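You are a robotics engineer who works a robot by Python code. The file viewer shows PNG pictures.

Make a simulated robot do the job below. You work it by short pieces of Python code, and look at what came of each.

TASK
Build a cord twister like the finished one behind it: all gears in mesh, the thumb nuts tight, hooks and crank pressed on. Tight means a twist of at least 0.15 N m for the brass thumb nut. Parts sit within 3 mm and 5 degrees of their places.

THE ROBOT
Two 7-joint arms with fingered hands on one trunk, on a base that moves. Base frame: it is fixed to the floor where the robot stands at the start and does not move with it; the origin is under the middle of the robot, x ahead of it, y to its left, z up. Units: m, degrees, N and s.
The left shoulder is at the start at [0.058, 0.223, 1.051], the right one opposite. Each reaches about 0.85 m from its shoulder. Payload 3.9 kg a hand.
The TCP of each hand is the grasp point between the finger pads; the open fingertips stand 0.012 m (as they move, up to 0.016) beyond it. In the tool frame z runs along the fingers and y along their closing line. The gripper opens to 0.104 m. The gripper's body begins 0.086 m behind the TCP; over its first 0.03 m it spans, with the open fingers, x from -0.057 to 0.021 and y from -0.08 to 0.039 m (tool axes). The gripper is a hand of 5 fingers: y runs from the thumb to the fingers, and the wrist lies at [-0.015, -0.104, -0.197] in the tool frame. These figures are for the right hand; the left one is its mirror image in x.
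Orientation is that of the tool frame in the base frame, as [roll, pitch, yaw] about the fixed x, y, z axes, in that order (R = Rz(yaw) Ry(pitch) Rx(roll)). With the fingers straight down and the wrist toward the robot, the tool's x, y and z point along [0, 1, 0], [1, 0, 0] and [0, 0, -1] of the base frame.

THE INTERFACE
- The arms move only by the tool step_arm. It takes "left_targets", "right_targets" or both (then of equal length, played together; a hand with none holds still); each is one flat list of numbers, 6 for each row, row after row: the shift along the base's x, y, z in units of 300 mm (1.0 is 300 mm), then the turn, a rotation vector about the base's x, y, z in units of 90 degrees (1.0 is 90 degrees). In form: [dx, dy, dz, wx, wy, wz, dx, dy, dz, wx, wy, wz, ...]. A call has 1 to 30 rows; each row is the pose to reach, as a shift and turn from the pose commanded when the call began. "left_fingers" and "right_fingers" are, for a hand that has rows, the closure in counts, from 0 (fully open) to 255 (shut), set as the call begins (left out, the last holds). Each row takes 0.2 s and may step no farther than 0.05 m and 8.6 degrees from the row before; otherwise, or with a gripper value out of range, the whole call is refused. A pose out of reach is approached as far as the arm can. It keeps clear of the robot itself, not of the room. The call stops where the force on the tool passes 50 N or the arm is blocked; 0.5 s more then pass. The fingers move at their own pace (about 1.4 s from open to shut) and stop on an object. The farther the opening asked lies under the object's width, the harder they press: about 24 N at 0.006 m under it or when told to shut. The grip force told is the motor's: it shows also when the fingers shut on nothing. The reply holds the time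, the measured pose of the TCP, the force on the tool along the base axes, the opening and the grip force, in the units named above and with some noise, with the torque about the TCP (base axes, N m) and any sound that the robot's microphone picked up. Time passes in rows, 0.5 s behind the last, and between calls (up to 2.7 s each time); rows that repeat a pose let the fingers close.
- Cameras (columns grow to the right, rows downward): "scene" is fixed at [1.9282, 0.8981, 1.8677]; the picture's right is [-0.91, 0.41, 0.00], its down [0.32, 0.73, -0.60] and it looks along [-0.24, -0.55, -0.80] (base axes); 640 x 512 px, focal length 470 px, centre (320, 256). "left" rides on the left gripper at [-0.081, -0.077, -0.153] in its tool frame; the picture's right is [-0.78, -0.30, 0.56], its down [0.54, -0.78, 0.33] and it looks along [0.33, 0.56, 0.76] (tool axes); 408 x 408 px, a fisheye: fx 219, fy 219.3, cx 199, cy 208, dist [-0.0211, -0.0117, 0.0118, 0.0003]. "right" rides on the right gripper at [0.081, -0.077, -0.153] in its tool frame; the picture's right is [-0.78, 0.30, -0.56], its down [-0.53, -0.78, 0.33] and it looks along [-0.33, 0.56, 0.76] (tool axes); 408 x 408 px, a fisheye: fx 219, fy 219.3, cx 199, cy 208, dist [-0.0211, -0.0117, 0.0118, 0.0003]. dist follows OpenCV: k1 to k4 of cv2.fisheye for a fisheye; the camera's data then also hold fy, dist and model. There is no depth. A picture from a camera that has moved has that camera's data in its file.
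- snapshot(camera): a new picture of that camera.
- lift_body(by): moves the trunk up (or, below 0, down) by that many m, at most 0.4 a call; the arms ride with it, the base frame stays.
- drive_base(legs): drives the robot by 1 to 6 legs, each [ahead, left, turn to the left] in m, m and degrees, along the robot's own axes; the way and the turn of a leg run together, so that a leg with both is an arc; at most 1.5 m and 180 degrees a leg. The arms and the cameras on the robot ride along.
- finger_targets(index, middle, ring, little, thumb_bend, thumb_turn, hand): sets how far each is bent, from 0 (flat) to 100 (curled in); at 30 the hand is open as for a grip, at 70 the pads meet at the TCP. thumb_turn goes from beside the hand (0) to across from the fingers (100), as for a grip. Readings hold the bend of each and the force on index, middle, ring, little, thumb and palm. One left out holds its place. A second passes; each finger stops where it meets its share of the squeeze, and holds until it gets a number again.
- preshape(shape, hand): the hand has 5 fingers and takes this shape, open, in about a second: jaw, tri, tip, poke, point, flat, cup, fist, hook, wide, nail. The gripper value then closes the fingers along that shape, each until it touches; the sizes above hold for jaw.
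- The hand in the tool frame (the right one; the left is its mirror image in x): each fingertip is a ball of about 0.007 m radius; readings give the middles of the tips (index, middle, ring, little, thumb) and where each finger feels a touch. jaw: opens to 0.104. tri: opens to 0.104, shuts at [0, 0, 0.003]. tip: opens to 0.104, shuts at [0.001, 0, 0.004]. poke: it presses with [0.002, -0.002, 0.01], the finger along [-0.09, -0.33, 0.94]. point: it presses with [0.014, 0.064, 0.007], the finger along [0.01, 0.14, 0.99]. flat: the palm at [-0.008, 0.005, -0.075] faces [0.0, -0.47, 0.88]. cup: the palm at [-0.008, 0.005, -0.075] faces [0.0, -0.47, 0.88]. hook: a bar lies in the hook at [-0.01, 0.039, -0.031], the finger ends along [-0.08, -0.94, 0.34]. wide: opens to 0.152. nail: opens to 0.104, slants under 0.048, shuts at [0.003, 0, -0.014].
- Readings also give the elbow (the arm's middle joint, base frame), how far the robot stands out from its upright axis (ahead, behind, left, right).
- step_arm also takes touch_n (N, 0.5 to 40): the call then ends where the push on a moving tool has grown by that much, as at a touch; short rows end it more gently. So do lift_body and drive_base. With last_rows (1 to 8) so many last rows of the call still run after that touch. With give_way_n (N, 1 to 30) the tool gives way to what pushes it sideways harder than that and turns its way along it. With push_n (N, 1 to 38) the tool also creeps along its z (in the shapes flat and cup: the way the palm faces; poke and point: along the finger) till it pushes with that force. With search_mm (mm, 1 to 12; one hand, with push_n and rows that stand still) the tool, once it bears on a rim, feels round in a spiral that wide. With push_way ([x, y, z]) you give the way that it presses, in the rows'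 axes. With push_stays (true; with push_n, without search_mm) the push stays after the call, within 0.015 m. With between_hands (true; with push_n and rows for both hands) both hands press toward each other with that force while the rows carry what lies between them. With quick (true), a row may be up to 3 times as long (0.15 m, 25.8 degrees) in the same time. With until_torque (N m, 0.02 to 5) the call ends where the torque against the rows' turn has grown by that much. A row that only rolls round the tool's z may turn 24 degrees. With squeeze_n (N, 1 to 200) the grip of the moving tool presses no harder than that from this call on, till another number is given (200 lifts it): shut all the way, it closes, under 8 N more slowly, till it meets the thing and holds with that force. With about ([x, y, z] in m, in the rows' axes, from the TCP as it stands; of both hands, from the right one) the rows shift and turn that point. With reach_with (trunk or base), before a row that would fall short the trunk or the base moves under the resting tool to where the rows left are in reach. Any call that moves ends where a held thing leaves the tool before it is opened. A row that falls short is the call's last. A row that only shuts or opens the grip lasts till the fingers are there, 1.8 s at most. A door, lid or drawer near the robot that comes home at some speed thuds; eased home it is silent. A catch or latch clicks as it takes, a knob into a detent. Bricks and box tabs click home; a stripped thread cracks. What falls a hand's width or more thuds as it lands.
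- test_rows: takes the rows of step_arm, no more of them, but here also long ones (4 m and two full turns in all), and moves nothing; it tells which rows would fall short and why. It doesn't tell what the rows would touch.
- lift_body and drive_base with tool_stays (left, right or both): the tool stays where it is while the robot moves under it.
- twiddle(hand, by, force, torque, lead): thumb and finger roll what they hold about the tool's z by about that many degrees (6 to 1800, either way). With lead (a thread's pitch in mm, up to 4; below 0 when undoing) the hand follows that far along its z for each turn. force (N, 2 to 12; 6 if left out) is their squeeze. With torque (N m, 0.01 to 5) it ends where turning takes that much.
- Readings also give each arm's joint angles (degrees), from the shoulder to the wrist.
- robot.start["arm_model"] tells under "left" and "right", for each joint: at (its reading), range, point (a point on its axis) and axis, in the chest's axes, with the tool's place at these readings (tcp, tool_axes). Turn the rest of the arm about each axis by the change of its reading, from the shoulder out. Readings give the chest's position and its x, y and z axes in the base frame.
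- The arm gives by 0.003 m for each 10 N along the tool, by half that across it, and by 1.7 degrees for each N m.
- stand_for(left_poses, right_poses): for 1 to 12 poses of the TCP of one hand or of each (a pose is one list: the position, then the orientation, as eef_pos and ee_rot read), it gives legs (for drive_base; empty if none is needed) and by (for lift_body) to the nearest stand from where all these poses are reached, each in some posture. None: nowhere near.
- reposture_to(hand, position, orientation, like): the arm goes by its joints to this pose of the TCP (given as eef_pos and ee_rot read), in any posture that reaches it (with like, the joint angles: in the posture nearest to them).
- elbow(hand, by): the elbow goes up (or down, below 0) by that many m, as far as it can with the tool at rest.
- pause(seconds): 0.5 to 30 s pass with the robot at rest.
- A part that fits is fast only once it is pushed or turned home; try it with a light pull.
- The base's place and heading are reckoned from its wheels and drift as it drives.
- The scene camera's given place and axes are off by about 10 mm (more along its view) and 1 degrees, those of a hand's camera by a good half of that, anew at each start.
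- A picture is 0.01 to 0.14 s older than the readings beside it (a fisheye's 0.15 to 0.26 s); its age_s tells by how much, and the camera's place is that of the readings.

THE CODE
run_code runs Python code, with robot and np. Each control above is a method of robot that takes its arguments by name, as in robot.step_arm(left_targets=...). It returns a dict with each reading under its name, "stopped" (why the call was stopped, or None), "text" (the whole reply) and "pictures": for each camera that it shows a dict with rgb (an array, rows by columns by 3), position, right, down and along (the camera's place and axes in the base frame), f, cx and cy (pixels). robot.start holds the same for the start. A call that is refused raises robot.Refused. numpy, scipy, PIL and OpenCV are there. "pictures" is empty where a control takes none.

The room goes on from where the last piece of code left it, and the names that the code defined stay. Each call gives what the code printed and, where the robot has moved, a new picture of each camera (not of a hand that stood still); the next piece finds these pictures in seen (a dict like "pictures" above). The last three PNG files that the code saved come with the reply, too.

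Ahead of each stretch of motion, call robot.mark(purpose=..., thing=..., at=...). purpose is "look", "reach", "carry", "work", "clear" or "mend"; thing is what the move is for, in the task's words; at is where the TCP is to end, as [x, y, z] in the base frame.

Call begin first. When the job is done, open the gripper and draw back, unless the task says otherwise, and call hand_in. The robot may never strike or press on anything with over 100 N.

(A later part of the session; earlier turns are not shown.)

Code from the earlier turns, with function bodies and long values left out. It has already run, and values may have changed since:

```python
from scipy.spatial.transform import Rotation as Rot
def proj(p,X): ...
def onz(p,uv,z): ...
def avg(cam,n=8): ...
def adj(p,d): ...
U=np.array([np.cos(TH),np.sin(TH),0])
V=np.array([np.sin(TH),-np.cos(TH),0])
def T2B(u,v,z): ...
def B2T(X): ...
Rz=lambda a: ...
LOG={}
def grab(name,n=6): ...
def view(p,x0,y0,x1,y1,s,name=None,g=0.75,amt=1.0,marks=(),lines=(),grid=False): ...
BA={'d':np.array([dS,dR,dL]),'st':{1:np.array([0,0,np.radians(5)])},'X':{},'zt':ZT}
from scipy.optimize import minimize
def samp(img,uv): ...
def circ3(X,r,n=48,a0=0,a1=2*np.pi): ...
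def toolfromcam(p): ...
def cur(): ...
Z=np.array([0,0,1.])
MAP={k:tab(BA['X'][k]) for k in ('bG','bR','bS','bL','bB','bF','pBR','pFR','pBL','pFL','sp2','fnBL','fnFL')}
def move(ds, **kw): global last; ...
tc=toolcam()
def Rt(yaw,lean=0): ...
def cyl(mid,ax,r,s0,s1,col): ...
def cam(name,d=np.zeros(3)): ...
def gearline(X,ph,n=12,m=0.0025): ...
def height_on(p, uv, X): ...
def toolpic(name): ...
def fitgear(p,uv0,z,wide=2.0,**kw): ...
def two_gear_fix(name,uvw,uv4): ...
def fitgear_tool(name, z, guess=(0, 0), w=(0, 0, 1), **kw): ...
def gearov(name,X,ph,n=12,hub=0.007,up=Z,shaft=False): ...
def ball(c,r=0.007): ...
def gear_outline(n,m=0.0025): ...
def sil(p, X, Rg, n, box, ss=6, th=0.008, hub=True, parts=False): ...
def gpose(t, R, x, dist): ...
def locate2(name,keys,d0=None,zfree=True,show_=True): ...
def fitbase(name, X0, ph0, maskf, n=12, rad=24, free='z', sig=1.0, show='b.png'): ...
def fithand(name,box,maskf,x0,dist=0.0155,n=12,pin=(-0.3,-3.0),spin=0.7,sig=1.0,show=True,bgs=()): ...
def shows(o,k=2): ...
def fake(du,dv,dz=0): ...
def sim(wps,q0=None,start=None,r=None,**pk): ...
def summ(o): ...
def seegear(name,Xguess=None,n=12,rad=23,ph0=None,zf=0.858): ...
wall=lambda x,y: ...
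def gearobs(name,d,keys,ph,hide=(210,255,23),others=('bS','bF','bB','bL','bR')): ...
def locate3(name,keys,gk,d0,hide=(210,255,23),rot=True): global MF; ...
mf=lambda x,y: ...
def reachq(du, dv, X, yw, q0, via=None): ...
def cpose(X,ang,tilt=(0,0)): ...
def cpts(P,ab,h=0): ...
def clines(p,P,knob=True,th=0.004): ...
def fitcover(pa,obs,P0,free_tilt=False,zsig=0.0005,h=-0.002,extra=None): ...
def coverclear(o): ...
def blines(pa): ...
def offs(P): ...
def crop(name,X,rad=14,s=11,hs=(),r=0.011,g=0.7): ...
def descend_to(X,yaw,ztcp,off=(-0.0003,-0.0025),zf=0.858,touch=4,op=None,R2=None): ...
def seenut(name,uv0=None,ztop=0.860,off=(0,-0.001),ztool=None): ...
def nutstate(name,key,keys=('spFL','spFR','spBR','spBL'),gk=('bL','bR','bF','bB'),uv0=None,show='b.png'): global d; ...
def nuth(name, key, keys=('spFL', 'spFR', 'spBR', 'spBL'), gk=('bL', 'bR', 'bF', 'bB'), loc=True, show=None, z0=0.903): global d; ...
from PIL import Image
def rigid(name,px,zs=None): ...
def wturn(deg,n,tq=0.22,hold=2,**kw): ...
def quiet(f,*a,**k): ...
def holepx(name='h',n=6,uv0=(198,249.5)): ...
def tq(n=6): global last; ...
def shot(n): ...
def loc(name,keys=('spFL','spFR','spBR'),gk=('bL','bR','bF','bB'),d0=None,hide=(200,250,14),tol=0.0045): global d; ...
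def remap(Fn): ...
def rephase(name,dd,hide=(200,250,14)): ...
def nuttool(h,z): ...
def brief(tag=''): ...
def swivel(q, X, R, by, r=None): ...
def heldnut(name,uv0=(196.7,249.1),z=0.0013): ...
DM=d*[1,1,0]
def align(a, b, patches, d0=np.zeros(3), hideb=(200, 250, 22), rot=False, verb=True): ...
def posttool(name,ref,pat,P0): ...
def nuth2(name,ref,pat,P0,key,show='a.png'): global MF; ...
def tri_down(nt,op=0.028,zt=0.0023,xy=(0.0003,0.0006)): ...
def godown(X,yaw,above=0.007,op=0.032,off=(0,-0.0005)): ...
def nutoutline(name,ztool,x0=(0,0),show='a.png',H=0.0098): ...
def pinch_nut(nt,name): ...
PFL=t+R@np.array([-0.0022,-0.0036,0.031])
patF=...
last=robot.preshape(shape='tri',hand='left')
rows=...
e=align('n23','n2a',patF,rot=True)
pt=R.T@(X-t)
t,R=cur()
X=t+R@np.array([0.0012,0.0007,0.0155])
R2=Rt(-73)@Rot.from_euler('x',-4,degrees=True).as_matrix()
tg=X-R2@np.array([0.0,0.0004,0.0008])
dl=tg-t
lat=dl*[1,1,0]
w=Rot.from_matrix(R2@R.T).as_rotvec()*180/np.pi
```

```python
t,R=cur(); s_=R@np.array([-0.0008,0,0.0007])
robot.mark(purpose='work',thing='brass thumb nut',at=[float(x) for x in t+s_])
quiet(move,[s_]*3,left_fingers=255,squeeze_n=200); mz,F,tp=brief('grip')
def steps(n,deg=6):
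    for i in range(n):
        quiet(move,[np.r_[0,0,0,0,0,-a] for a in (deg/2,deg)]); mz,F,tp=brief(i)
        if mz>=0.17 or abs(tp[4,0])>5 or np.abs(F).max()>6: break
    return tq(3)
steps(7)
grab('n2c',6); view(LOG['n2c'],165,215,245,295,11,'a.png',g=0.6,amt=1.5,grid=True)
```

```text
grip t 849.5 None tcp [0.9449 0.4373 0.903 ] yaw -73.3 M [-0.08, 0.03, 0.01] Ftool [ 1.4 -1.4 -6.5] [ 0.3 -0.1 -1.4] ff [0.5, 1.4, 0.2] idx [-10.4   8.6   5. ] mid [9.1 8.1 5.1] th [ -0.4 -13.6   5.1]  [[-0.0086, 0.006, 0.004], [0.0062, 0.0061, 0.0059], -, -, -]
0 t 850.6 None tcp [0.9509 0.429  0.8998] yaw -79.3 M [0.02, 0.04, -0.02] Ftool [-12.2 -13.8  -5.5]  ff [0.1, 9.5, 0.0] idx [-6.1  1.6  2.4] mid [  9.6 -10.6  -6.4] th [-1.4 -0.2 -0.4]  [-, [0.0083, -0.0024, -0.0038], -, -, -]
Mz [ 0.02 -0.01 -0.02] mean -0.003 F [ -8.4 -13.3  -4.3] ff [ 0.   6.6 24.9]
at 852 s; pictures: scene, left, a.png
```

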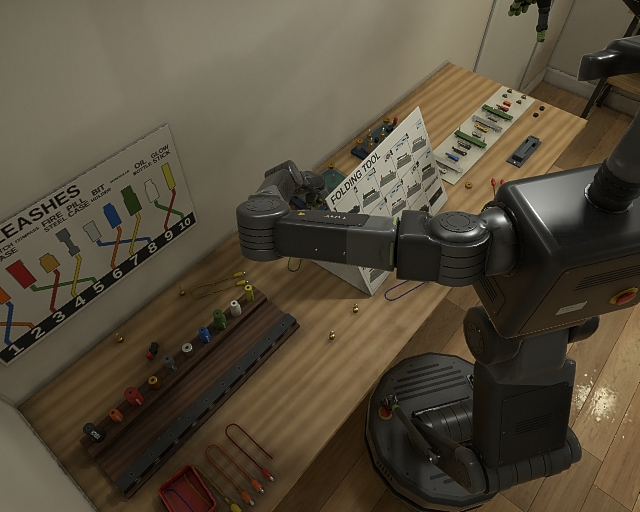

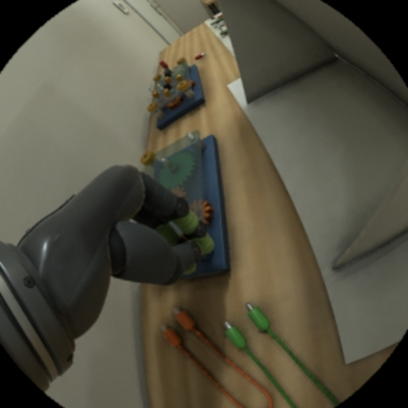

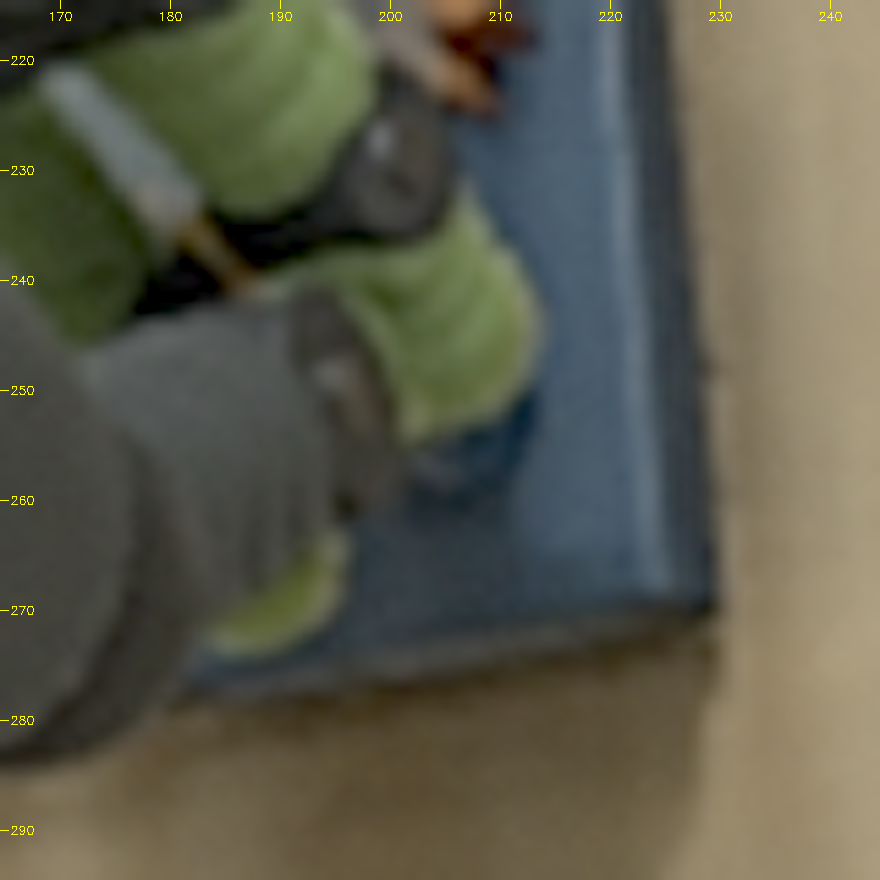

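```python
t,R=cur(); robot.mark(purpose='mend',thing='brass thumb nut',at=[float(x) for x in t+Z*0.018])
quiet(move,[np.zeros(3)]*2,op=0.030); brief('open')
rows=[np.r_[Z*z_,0,0,a] for z_,a in ((0.008,0),(0.015,3),(0.016,6),(0.016,6))]
quiet(move,rows); brief('up')
grab('n2d',12); e=align('n23','n2d',patF,rot=True); t,R=toolfromcam(LOG['n2d']); X=PFL+e+Z*0.0036; pt=R.T@(X-t); print(B2T(X),np.round(pt*1e3,1))
nt=nutoutline('n2d',pt[2],x0=pt[:2]*1e3)
view(LOG['n2d'],140,120,300,300,5.5,'b.png',g=0.6,amt=1.3)
```

```text
open t 854.5 None tcp [0.9611 0.4306 0.9037] yaw -79.0 M [-0.18, 0.05, 0.11] Ftool [ -1.3 -22.7 -14.2] [ -1.7 -15.1 -11.3] ff [3.4, 35.3, 0.0] idx [-8.9 23.1  3.4] mid [ 8.5  6.1 -4.7] th [ -0.2 -23.3   3.9]  [[-0.0044, 0.0212, 0.0035], [0.0061, 0.0088, 0.0006], -, -, -]
up t 856.5 None tcp [0.9443 0.4383 0.9181] yaw -73.2 M [-0.03, 0.02, -0.01] Ftool [-0.3 -0.1 -0.5]  ff [0.1, 0.1, 0.0] idx [-9.3 21.9  3.9] mid [ 9.3 23.6  4.2] th [ -0.2 -23.3   3.9] 
align [-5.18 -0.38  6.92] [0.54 0.88 0.94 0.95 0.67 0.55 0.7 ]
[0.9401 0.4374 0.9076] [-0.7  4.7  9.7]
outline [-4.1  8.3  9.7] score 0.18 hole px [202.7 240.4]
at 857 s; pictures: scene, left, a.png, b.png
```

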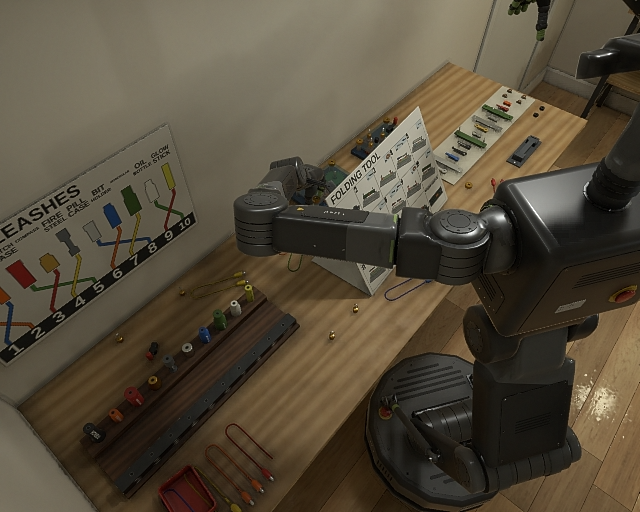

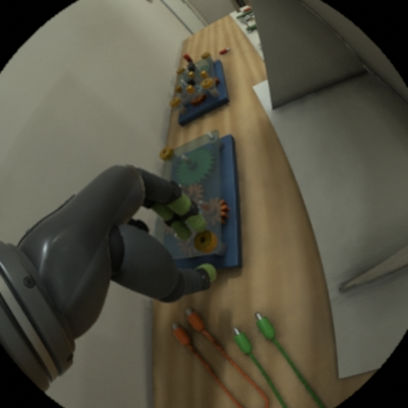

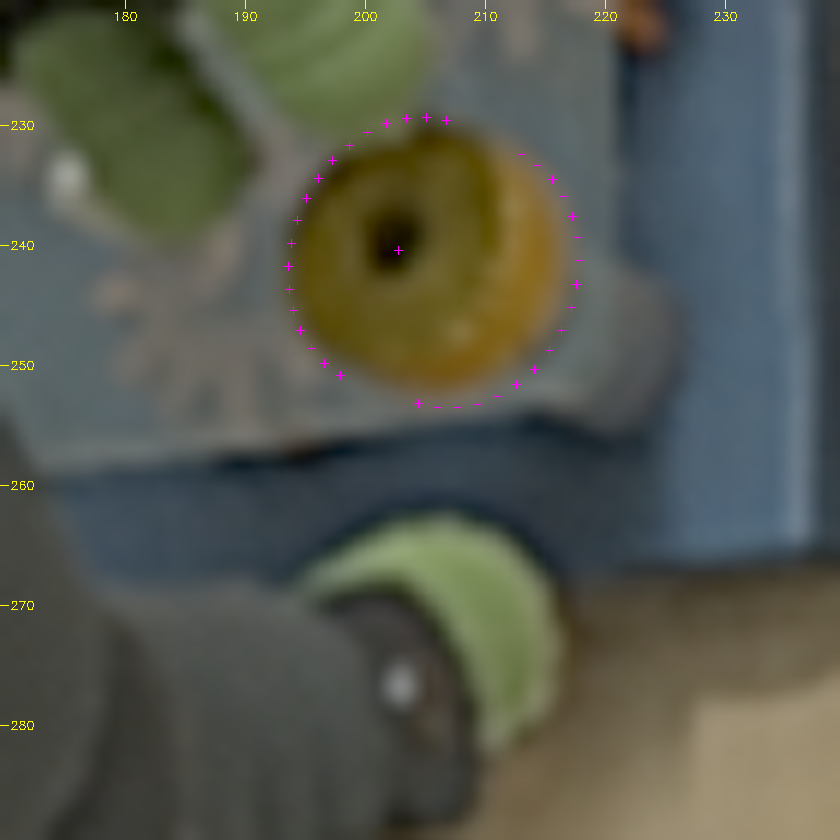

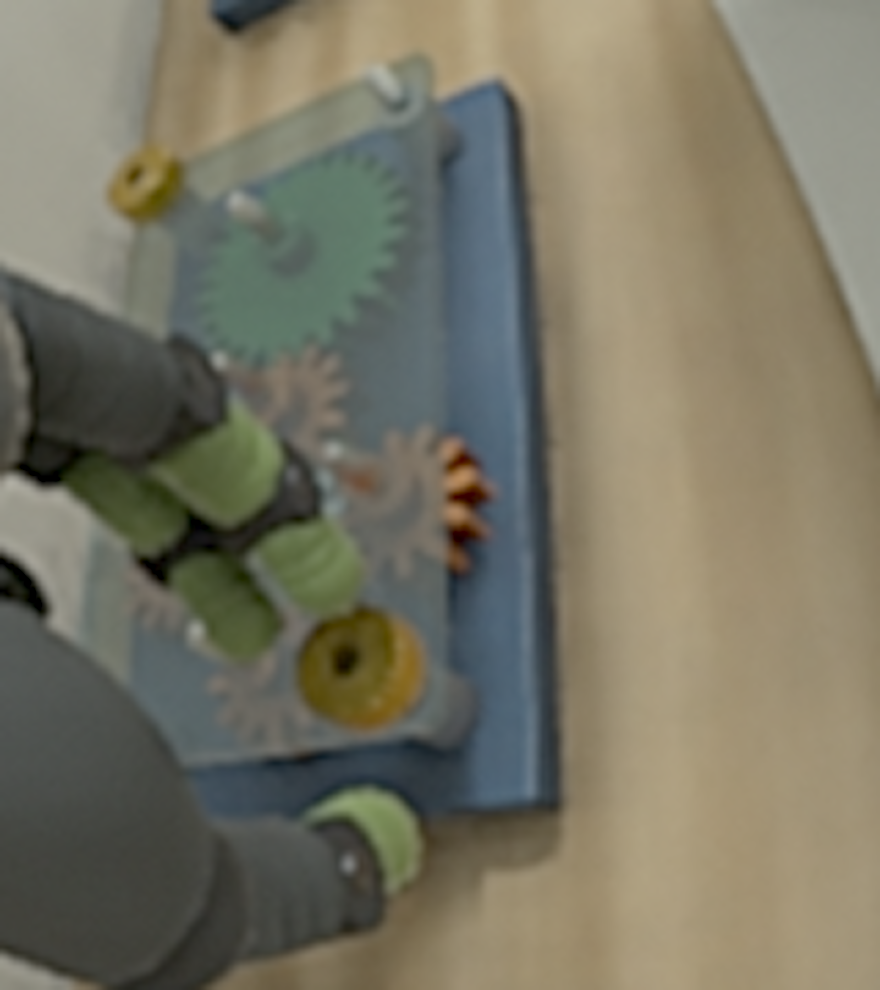

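```python
print([l for l in last['text'].split('\n') if not l.startswith(('right_',))])
print(last.keys())
last=robot.pause(seconds=0.5); brief('pause')
grab('n2e',24)
ims=[view(LOG[n],c[0]-24,c[1]-24,c[0]+26,c[1]+24,14,None,g=0.55,amt=1.8,grid=True) for n,c in (('n2a',(206,252)),('n2e',(205,241)))]
Image.fromarray(np.hstack(ims)).save('a.png')
s=avg('scene',10); view(s,280,150,370,230,11,'b.png',g=0.6,amt=1.2,grid=True)
```

```text
['t: 856.5', 'left_eef_pos: [1.5011, 0.0096, 0.9181]', 'left_ee_rot: [176.3, 0.0, -53.0]', 'left_wrist_force: [-0.1, 0.3, 0.5]', 'left_moment: [-0.03, 0.02, -0.01]', 'left_opening: 0.0303', 'left_grasp_force: 0.0', 'left_shape: tri', 'left_bend: [59.0, 58.0, 95.0, 96.0, 59.0, 100.0]', 'left_finger forces: [0.1, 0.1, 0.1, 0.1, 0.0, 0.1]', 'left_fingertips: [[-0.0093, 0.0219, 0.0039], [0.0093, 0.0236, 0.0042], [0.0246, -0.0066, -0.0564], [0.036, -0.0081, -0.0622], [-0.0002, -0.0233, 0.0039]]', 'left_joint angles: [78.9, 63.9, -106.0, 87.3, 105.2, -25.0, -27.1]', 'left_elbow: [1.7608, 0.2913, 1.2446]', "left joints allow a turn about the tool's z of: [140.0, 0.0]", 'trunk travel left (down, up): [-0.394, -0.003]', 'robot x, y, heading: [1.3182, 0.5891, -105.3]', 'stands out: [0.592, 0.297, 0.577, 0.472]', 'chest position: [1.3277, 0.6128, 1.2787]', 'chest axes: [[-0.2658, -0.964, -0.0016], [0.964, -0.2658, -0.001], [0.0005, -0.0018, 1.0]]']
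dict_keys(['stopped', 'text', 't', 'left_eef_pos', 'left_ee_rot', 'left_wrist_force', 'left_moment', 'left_opening', 'left_grasp_force', 'left_shape', 'left_bend', 'left_finger forces', 'left_fingertips', 'left_joint angles', 'left_elbow', 'right_eef_pos', 'right_ee_rot', 'right_wrist_force', 'right_moment', 'right_opening', 'right_grasp_force', 'right_shape', 'right_bend', 'right_finger forces', 'right_fingertips', 'right_joint angles', 'right_elbow', "left joints allow a turn about the tool's z of", 'trunk travel left (down, up)', 'robot x, y, heading', 'stands out', 'chest position', 'chest axes', 'pictures'])
pause t 857.0 None tcp [0.9441 0.4381 0.9182] yaw -73.2 M [0.01, 0.03, -0.02] Ftool [-0.7 -0.2 -0.3] [-0.2  0.3  0.3] ff [0.0, 0.0, 0.0] idx [-9.3 21.9  3.9] mid [ 9.3 23.6  4.2] th [ -0.2 -23.3   3.9]
at 857 s; pictures: scene, a.png, b.png
```

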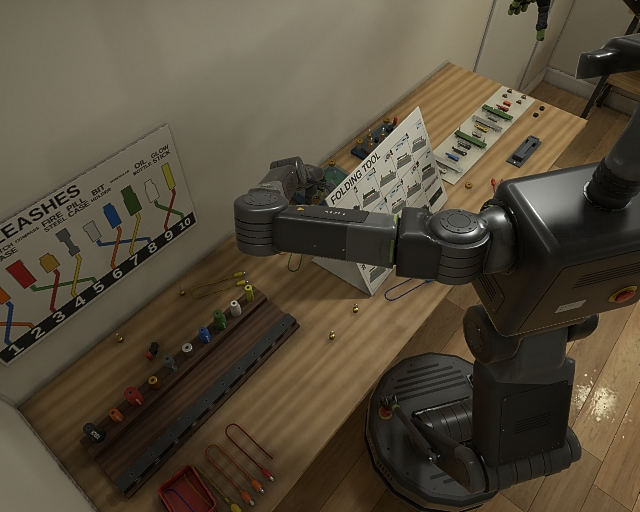

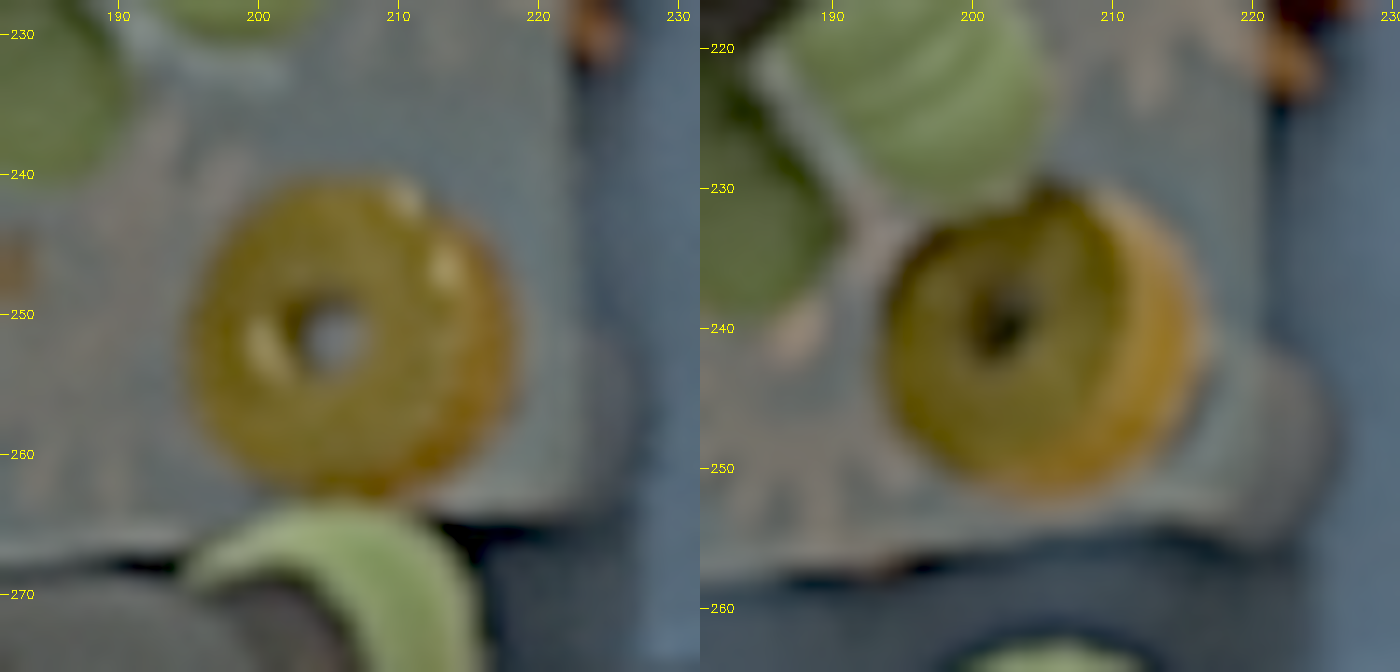

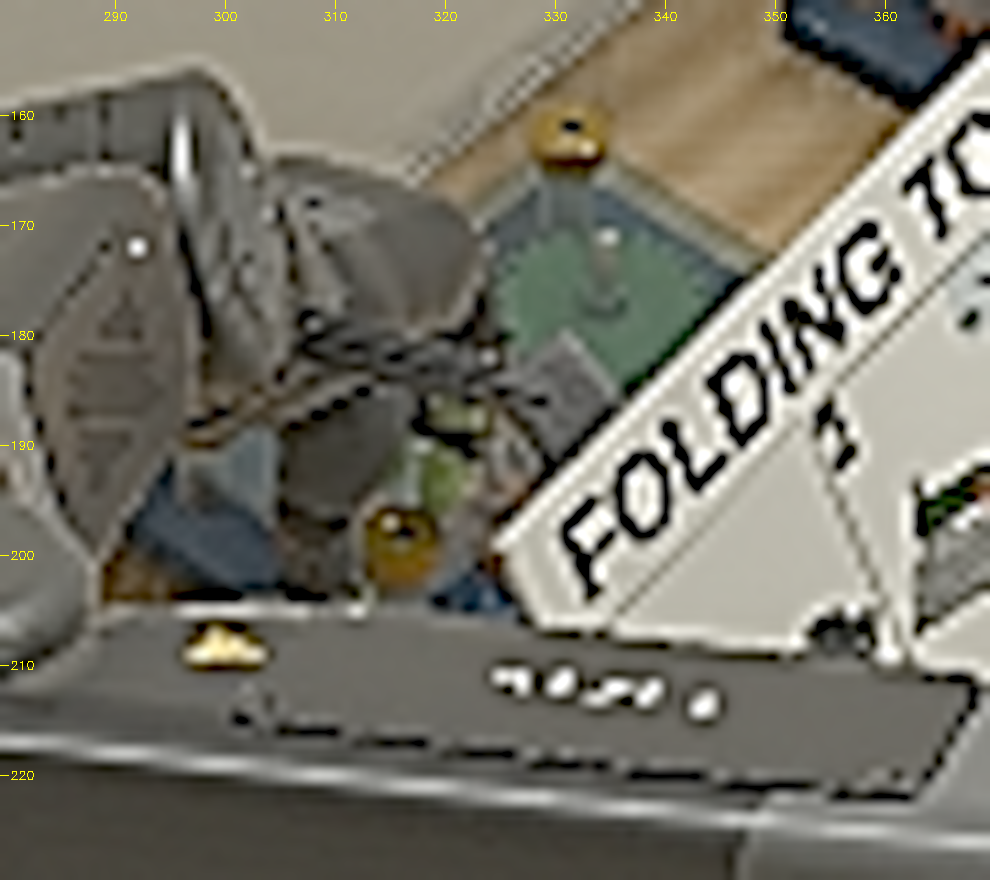

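```python
def align2(a,b,patches,x0=(0,0,0,0),C=None,hide=None,fixz=None):
    # rigid level motion (shift, turn) of patches from picture a to picture b
    pa=adj(LOG[a],BA['d'][2]); pb=adj(LOG[b],BA['d'][2]); A=[]; C=np.mean([X for X,r in patches],0) if C is None else C
    Fx=lambda x,P:(P-C)@Rz(np.radians(x[3])).T+C+(x[0]*U+x[1]*V+(x[2] if fixz is None else fixz)*Z)*1e-3
    for X,r in patches:
        g=np.linspace(-r,r,int(max(13,min(45,r/0.0005)))); gx,gy=np.meshgrid(g,g); m=np.hypot(gx,gy)<=r
        P=X+np.c_[gx[m],gy[m],0*gx[m]]; ua=proj(pa,P); ub=proj(pb,Fx(np.array(x0,float),P)); ok=(ub>3).all(1)&(ub<404).all(1)&(ua>3).all(1)&(ua<404).all(1)
        if hide is not None: ok&=(np.hypot(*(ub-hide[:2]).T)>hide[2])&(np.hypot(*(ua-hide[:2]).T)>hide[2])
        if ok.sum()>40: v_=samp(pa['rgbf'],ua[ok]); v_=v_-v_.mean(0); A.append((P[ok],v_/np.linalg.norm(v_)))
    def sc(x):
        o=[]
        for P,v_ in A: w_=samp(pb['rgbf'],proj(pb,Fx(x,P))); w_=w_-w_.mean(0); o.append((w_*v_).sum()/np.linalg.norm(w_))
        return np.array(o)
    x0=np.array(x0,float)
    s=min((minimize(lambda x:-sc(x).sum(),x0+e,method='Nelder-Mead',options=dict(xatol=0.02,fatol=1e-5,initial_simplex=x0+e+np.r_[np.zeros((1,4)),np.eye(4)])) for e in (np.zeros(4),np.r_[-2,1,0,1],np.r_[2,-1,0,-1])),key=lambda s:s.fun)
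    print('align2',np.round(s.x,2),np.round(sc(s.x),2)); return s.x,(lambda P:Fx(s.x,P))
pa=adj(LOG['n23'],BA['d'][2]); dz=-0.0004
plugs=[patF[4],patF[6],(onz(pa,np.array([272,329.]),0.855),0.014),(onz(pa,np.array([208,346.]),0.855),0.014),(onz(pa,np.array([213,101.]),0.851),0.02)]
xp,_=align2('n23','n2e',plugs)
patP=[patF[0],patF[1],patF[2],patF[3],patF[5]]
x,Fp=align2('n23','n2e',patP,(-9,2,0,0),C=PFL)
x,Fp=align2('n23','n2e',patP,x,C=PFL,fixz=xp[2])
t,R=toolfromcam(LOG['n2e']); Pn=Fp(PFL); print('post top',B2T(Pn),np.round(R.T@(Pn-t)*1e3,1))
def nutfit(name,X0,show='a.png',hole=None,n0=(0,0)):
    q=LOG[name]; pa=adj(q,BA['d'][2]); img=q['rgbf']; Y=(img[...,0]+img[...,1]-2*img[...,2])/(img.sum(2)+20); Y=np.repeat(Y[...,None],3,2)
    cs=[proj(tc,q['tips'][i]) for i in (0,1,4)]; a=np.linspace(0,2*np.pi,72,endpoint=False)
    def geo(x,dr=0):
        n=Z+U*np.tan(np.radians(x[3]))+V*np.tan(np.radians(x[4])); n/=np.linalg.norm(n); X=X0+(U*x[0]+V*x[1]+Z*x[2])*1e-3
        r_=X-pa['position']; r_-=n*(r_@n); r_/=np.linalg.norm(r_); l_=np.cross(n,r_); D=np.cos(a)[:,None]*r_+np.sin(a)[:,None]*l_
        return X,n,D,proj(pa,X+(0.0104+dr)*D-n*np.where(np.cos(a)>0,0.0005,0.0088)[:,None])
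    m=np.all([np.linalg.norm(geo(np.r_[0,0,0,n0])[3]-c_,axis=1)>10 for c_ in cs],0)
    def f(x):
        c=-np.mean((samp(Y,geo(x,-0.0007)[3])-samp(Y,geo(x,0.0007)[3]))[m,0])
        if hole is not None: c+=0.02*np.sum((proj(pa,geo(x)[0])-hole)**2)
        return c
    return f,geo,m,pa
f,geo,m,pa=nutfit('n2e',Pn+Z*0.004,hole=np.array([201.6,239.4]))
for zz in (0,2,4,6):
    s=minimize(lambda y:f(np.r_[y[0],y[1],zz,y[2],y[3]]),[0,0,-10,0],method='Nelder-Mead',options=dict(initial_simplex=np.array([0,0,-10,0])+np.r_[np.zeros((1,4)),np.diag([1,1,4,4])])); xx=np.r_[s.x[:2],zz,s.x[2:]]; X,n,D,pp=geo(xx)
    B=X-n*0.01; print(zz,np.round(s.x,1),round(s.fun,3),'bottom centre rel. post top',np.round([(B-Pn)@U*1e3,(B-Pn)@V*1e3,(B-Pn)[2]*1e3],1))
view(LOG['n2e'],181,217,231,267,17,'a.png',g=0.55,amt=1.8,grid=True,marks=list(pp[m][::2])+[proj(pa,Pn)],lines=[proj(pa,X+0.0104*np.r_[D,D[:1]]),proj(pa,circ3(Pn-Z*0.0135,0.007))])
```

```text
align2 [ 0.07 -0.92  0.47 -0.11] [0.94 0.95 0.94 0.94 1.  ]
align2 [-13.19   1.9    0.76   1.22] [0.96 0.89 0.98 0.9  0.82]
align2 [-13.44   2.03   1.37   1.22] [0.96 0.89 0.98 0.9  0.82]
post top [0.9318 0.4398 0.8976] [-0.6 12.4 20.3]
0 [-0.5  0.5  4.   2.2] -0.207 bottom centre rel. post top [-1.2  0.1 -6. ]
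2 [ 0.4 -0.8  4.1  3.2] -0.205 bottom centre rel. post top [-0.3 -1.3 -4. ]
4 [ 1.3 -2.   4.1  4.2] -0.203 bottom centre rel. post top [ 0.5 -2.8 -1.9]
6 [ 2.1 -3.3  3.9  5.2] -0.199 bottom centre rel. post top [ 1.4 -4.2  0.1]
at 857 s; pictures: a.png
```

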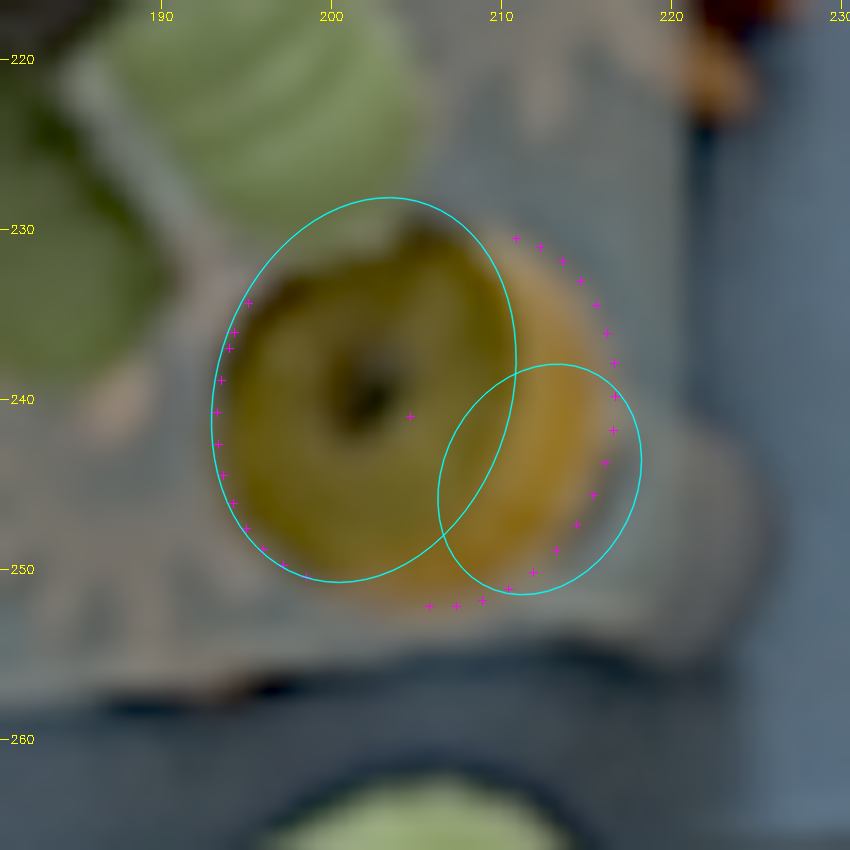

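```python
def sounds():
    ex=[l for l in last['text'].split('\n') if l and not l.startswith(('t:','left_','right_','trunk travel','robot x','stands out','chest ','left joints','stopped'))]
    if ex: print('   !!',ex)
_brief=brief
def brief(tag=''):
    r=_brief(tag); sounds(); return r
off=U*0.0008-V*0.0003
remap(lambda P:Fp(T2B(*P)+DM+off)-(U*xp[0]+V*xp[1])*1e-3); print({k:np.round(MAP[k],4).tolist() for k in ('pFL','pFR','pBL','pBR','bR')})
t,R=cur(); X=Pn+Z*0.0038+(-0.0003*U+0.0003*V); R2=Rt(-73)@Rot.from_euler('x',-3,degrees=True).as_matrix()
tg=X-R2@np.array([0.0012,0.0004,0.0020]); dl=tg-t; lat=dl*[1,1,0]; w=Rot.from_matrix(R2@R.T).as_rotvec()*180/np.pi; print(dl*1e3,w); print(summ(sim([(tg,R2),(tg,Rz(np.radians(-45))@R2)])))
robot.mark(purpose='reach',thing='brass thumb nut',at=[float(x) for x in tg])
quiet(move,[np.r_[lat*a+Z*dl[2]*b,w*a] for a,b in ((0.4,0.02),(0.85,0.15),(1,0.45),(1,0.8),(1,0.96),(1,1),(1,1))]); brief('down')
grab('n2f',10); nt=nutoutline('n2f',0.002)
pa=adj(LOG['n2e'],BA['d'][2]); patF2=[(Fp(X_),r_) for X_,r_ in patP]; PFL2=Pn.copy(); pt=posttool('n2f','n2e',patF2,PFL2)
```

```text
{'pFL': [0.9401, 0.4363, 0.8975], 'pFR': [0.7963, 0.4286, 0.8975], 'pBL': [0.9363, 0.5081, 0.8975], 'pBR': [0.7925, 0.5005, 0.8975], 'bR': [0.8661, 0.4683, 0.8652]}
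[-11.7934  -6.8943 -13.7255] [ 0.3151 -0.6075  0.1557]
sign 34 wall -1 self 292 err 0.000 lim 34 endq [ 70  48 -89  55 130 -65 -92]
down t 858.5 None tcp [0.9305 0.4404 0.9032] yaw -73.2 M [0.01, 0.0, 0.01] Ftool [-0.2 -0.2 -0.4]  ff [0.0, 0.0, 0.0] idx [-9.3 21.9  3.9] mid [ 9.3 23.6  4.2] th [ -0.2 -23.3   3.9] 
outline [1.7 0.5 2. ] score 0.22 hole px [195.3 249.3]
align [-0.93  0.69 -0.72] [0.99 0.98 0.98 0.99 0.99]
post top in tool [ 1.4 -0.4  6.2]
at 859 s; pictures: scene, left, a.png
```

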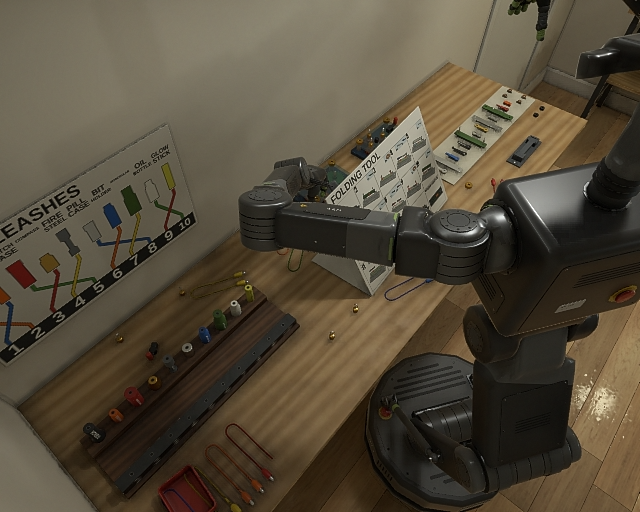

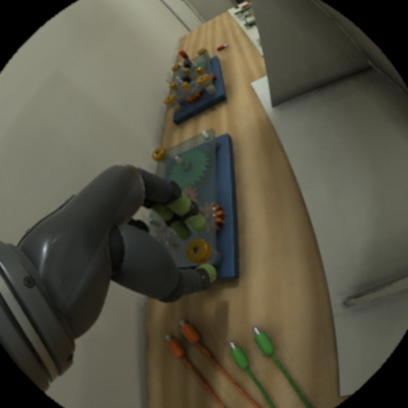

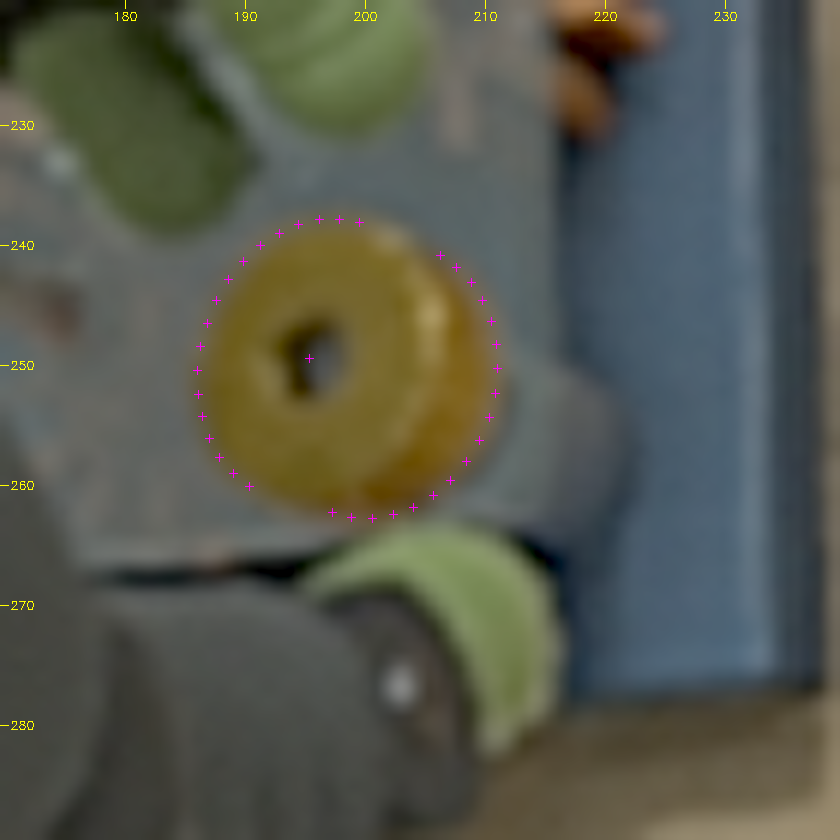

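```python
def nuth3(name,ref,pat,P0,key):
    global MF
    e=align(ref,name,pat,rot=True,verb=False); old=MF; sh=P0+e-T2B(*MAP['p'+key]); MF=lambda P:T2B(*P)+sh
    try: print(name,end=' '); return nuth(name,key,loc=False)
    finally: MF=old
for n in ('n26','n27','n28','n2a','n2b'): nuth3(n,'n23',patP,PFL,'FL')
for n in ('n2e','n2f'): nuth3(n,'n2e',patF2,PFL2,'FL')
ims=[]
for n,c in (('n28',(198,249)),('n2b',(197,248)),('n2f',(195,249)),('n51',(197,249))):
    ims.append(view(LOG[n],c[0]-8,c[1]-8,c[0]+9,c[1]+9,20,None,g=0.55,amt=1.5))
Image.fromarray(np.hstack(ims)).save('a.png')
```

```text
n26 nut top z 0.9010 lateral -0.2 tool [-1.2 -1.   3.4] score 0.235
n27 nut top z 0.9026 lateral -0.9 tool [-0.4 -2.9 20. ] score 0.208
n28 nut top z 0.9017 lateral -1.1 tool [-1.3 -0.2  1.3] score 0.214
n2a nut top z 0.9013 lateral -0.9 tool [ 1.3  1.2 15.6] score 0.212
n2b nut top z 0.9019 lateral -0.9 tool [-1.7  0.5 -0.1] score 0.215
n2e nut top z 0.9021 lateral -0.6 tool [-1.  13.1 15.8] score 0.204
n2f nut top z 0.9027 lateral -0.6 tool [1.  0.3 1. ] score 0.205
at 859 s; pictures: a.png
```

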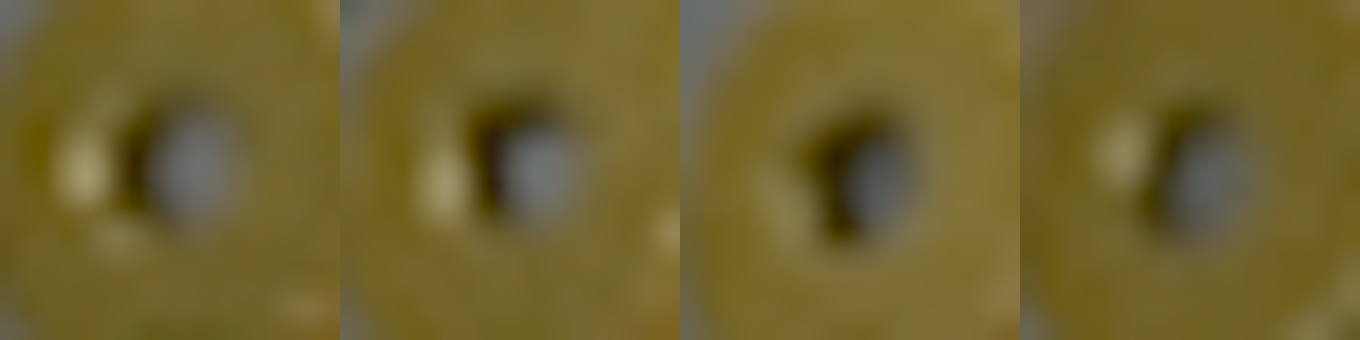

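```python
t,R=cur(); s_=R@np.array([0,0,0.0005])
robot.mark(purpose='work',thing='brass thumb nut',at=[float(x) for x in t+s_])
quiet(move,[s_]*3,left_fingers=255,squeeze_n=15); mz,F,tp=brief('grip'); print(last['left_opening'],last['left_grasp_force'])
grab('n2g',6); view(LOG['n2g'],165,215,245,295,11,'a.png',g=0.6,amt=1.5,grid=True)
```

```text
grip t 860.2 None tcp [0.9308 0.4402 0.9029] yaw -73.2 M [0.0, 0.0, 0.02] Ftool [-0.9 -0.4 -1.2] [-0.1 -0.  -0.3] ff [3.7, 4.9, 8.6] idx [-9.5 12.4  3.9] mid [ 8.9 14.6  3.4] th [ -1.5 -15.1   3.2]  [[-0.0054, 0.0074, 0.0036], [0.0065, 0.0101, 0.004], -, -, [0.0001, -0.0081, 0.0033]]
0.0129 10.7
at 860 s; pictures: scene, left, a.png
```

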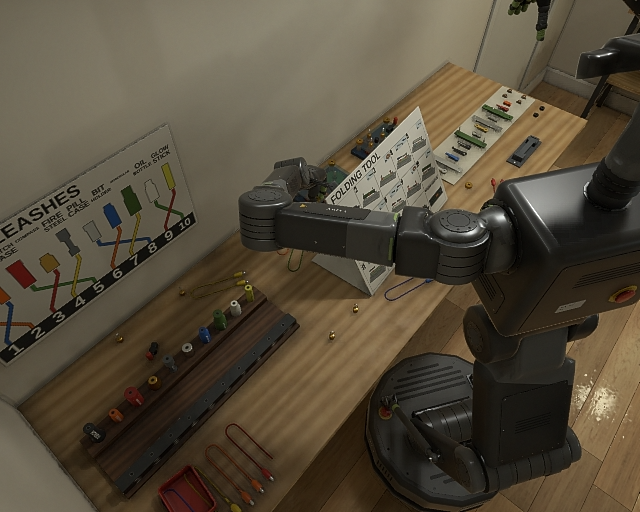

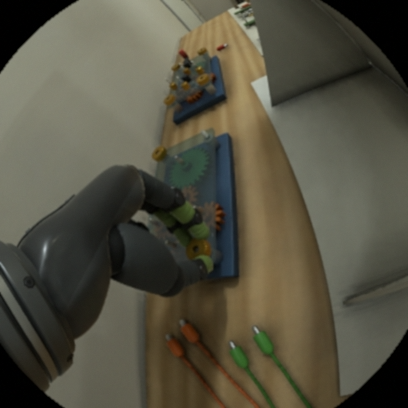

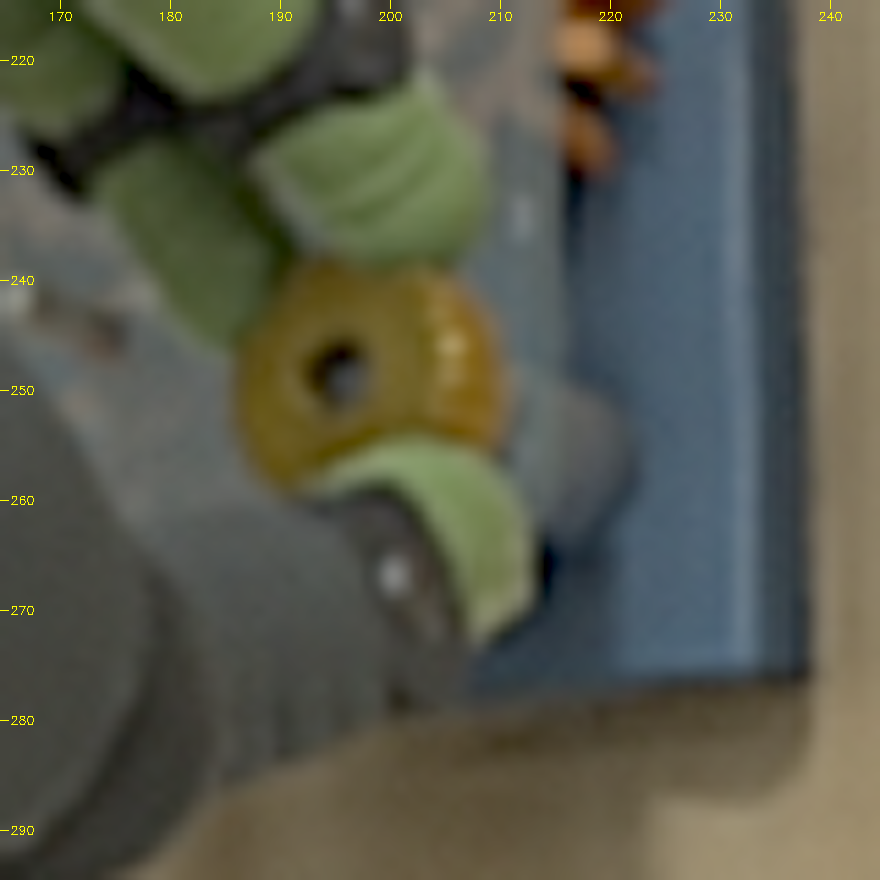

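```python
def steps(n,deg=8,lim=0.17):
    for i in range(n):
        quiet(move,[np.r_[0,0,0,0,0,-a] for a in (deg/2,deg)]); mz,F,tp=brief(i)
        if mz>=lim or abs(tp[4,0])>5 or np.abs(F).max()>6 or last['left_opening']<0.0075: break
    print(last['left_opening'],last['left_grasp_force'])
    return tq(3)
steps(5,9)
grab('n2h',6); view(LOG['n2h'],165,215,245,295,11,'a.png',g=0.6,amt=1.5,grid=True)
```

```text
0 t 861.1 None tcp [0.9309 0.4402 0.9029] yaw -82.1 M [-0.01, -0.02, 0.03] Ftool [ 0.2 -0.1 -0. ]  ff [4.0, 6.4, 9.8] idx [-9.5 12.4  3.9] mid [ 7.6 13.9  4.3] th [ -1.9 -14.5   2.8]  [[-0.0064, 0.0076, 0.0039], [0.0065, 0.009, 0.0048], -, -, [0.0, -0.0095, 0.0034]]
1 t 862.2 None tcp [0.931  0.4405 0.9027] yaw -91.2 M [0.0, -0.02, 0.02] Ftool [-1.8 -1.5 -0.4]  ff [3.5, 6.2, 10.5] idx [-9.5 12.4  3.9] mid [ 8.8 13.8  2.7] th [ -1.  -15.1   2.3]  [[-0.0061, 0.0083, 0.0028], [0.0071, 0.0093, 0.0029], -, -, [-0.0003, -0.0097, 0.0033]]
2 t 863.1 None tcp [0.931  0.4403 0.903 ] yaw -99.8 M [-0.02, 0.01, 0.02] Ftool [-1.3 -2.1  0.1]  ff [3.4, 6.9, 11.9] idx [-9.1 12.5  2.9] mid [ 9.5 14.   4.9] th [ -1.  -15.1   2.3]  [[-0.0057, 0.0073, 0.0028], [0.0075, 0.0086, 0.003], -, -, [-0.0003, -0.0098, 0.0024]]
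3 t 863.9 None tcp [0.9322 0.4403 0.9034] yaw -109.1 M [0.02, -0.09, 0.04] Ftool [-2.1 -2.5 -2.6]  ff [4.9, 7.6, 14.7] idx [-9.4 10.8  4.5] mid [ 9.5 14.   4.9] th [ -1.  -13.7   3.2]  [[-0.0069, 0.0065, 0.0036], [0.0072, 0.0101, 0.0029], -, -, [0.0002, -0.0091, 0.0031]]
4 t 864.6 None tcp [0.9323 0.4404 0.9034] yaw -118.1 M [0.0, -0.01, 0.02] Ftool [-2.6 -3.4 -1.7]  ff [4.7, 7.5, 15.1] idx [-9.4 10.8  4.5] mid [ 9.5 14.   4.9] th [ -1.  -13.7   3.2]  [[-0.0069, 0.0071, 0.0038], [0.0071, 0.0084, 0.0017], -, -, [0.0008, -0.01, 0.0029]]
0.0113 14.6
Mz [ 0.03 -0.01  0.03] mean 0.017 F [-2.5 -2.9 -0.8] ff [ 4.7  7.6 15. ]
at 866 s; pictures: scene, left, a.png
```

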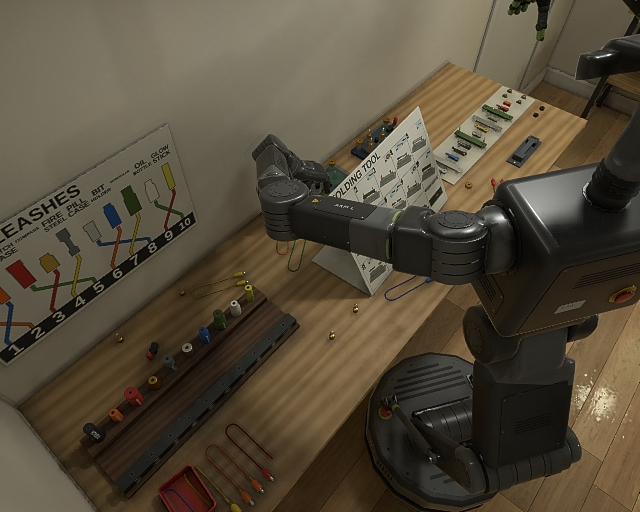

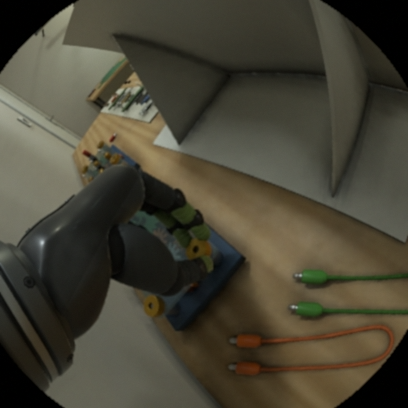

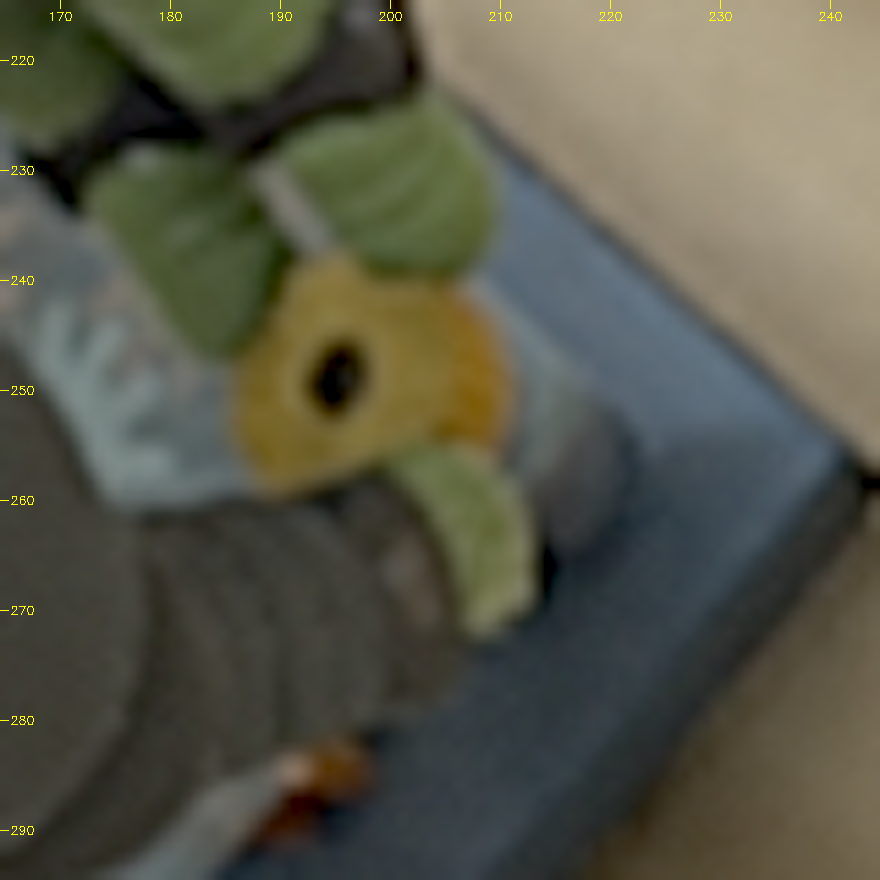

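```python
quiet(move,[Z*0.001,Z*0.002,Z*0.0025,Z*0.0025,Z*0.0025]); brief('pull')
grab('n2i',8); view(LOG['n2i'],165,215,245,295,11,'a.png',g=0.6,amt=1.5,grid=True)
print(holepx('n2i',2))
```

```text
pull t 867.1 None tcp [0.9319 0.4396 0.9046] yaw -118.1 M [-0.03, -0.02, 0.03] Ftool [-1.3 -2.6  5.1] [-1.3 -2.8  4.4] ff [4.5, 8.1, 14.5] idx [-9.4 10.8  4.5] mid [10.1 13.2  2.7] th [  0.  -14.2   2.8]  [[-0.0064, 0.0064, 0.0041], [0.0068, 0.0106, 0.0032], -, -, [0.0017, -0.0089, 0.0032]]
[196.9319 249.5334]
at 867 s; pictures: scene, a.png
```

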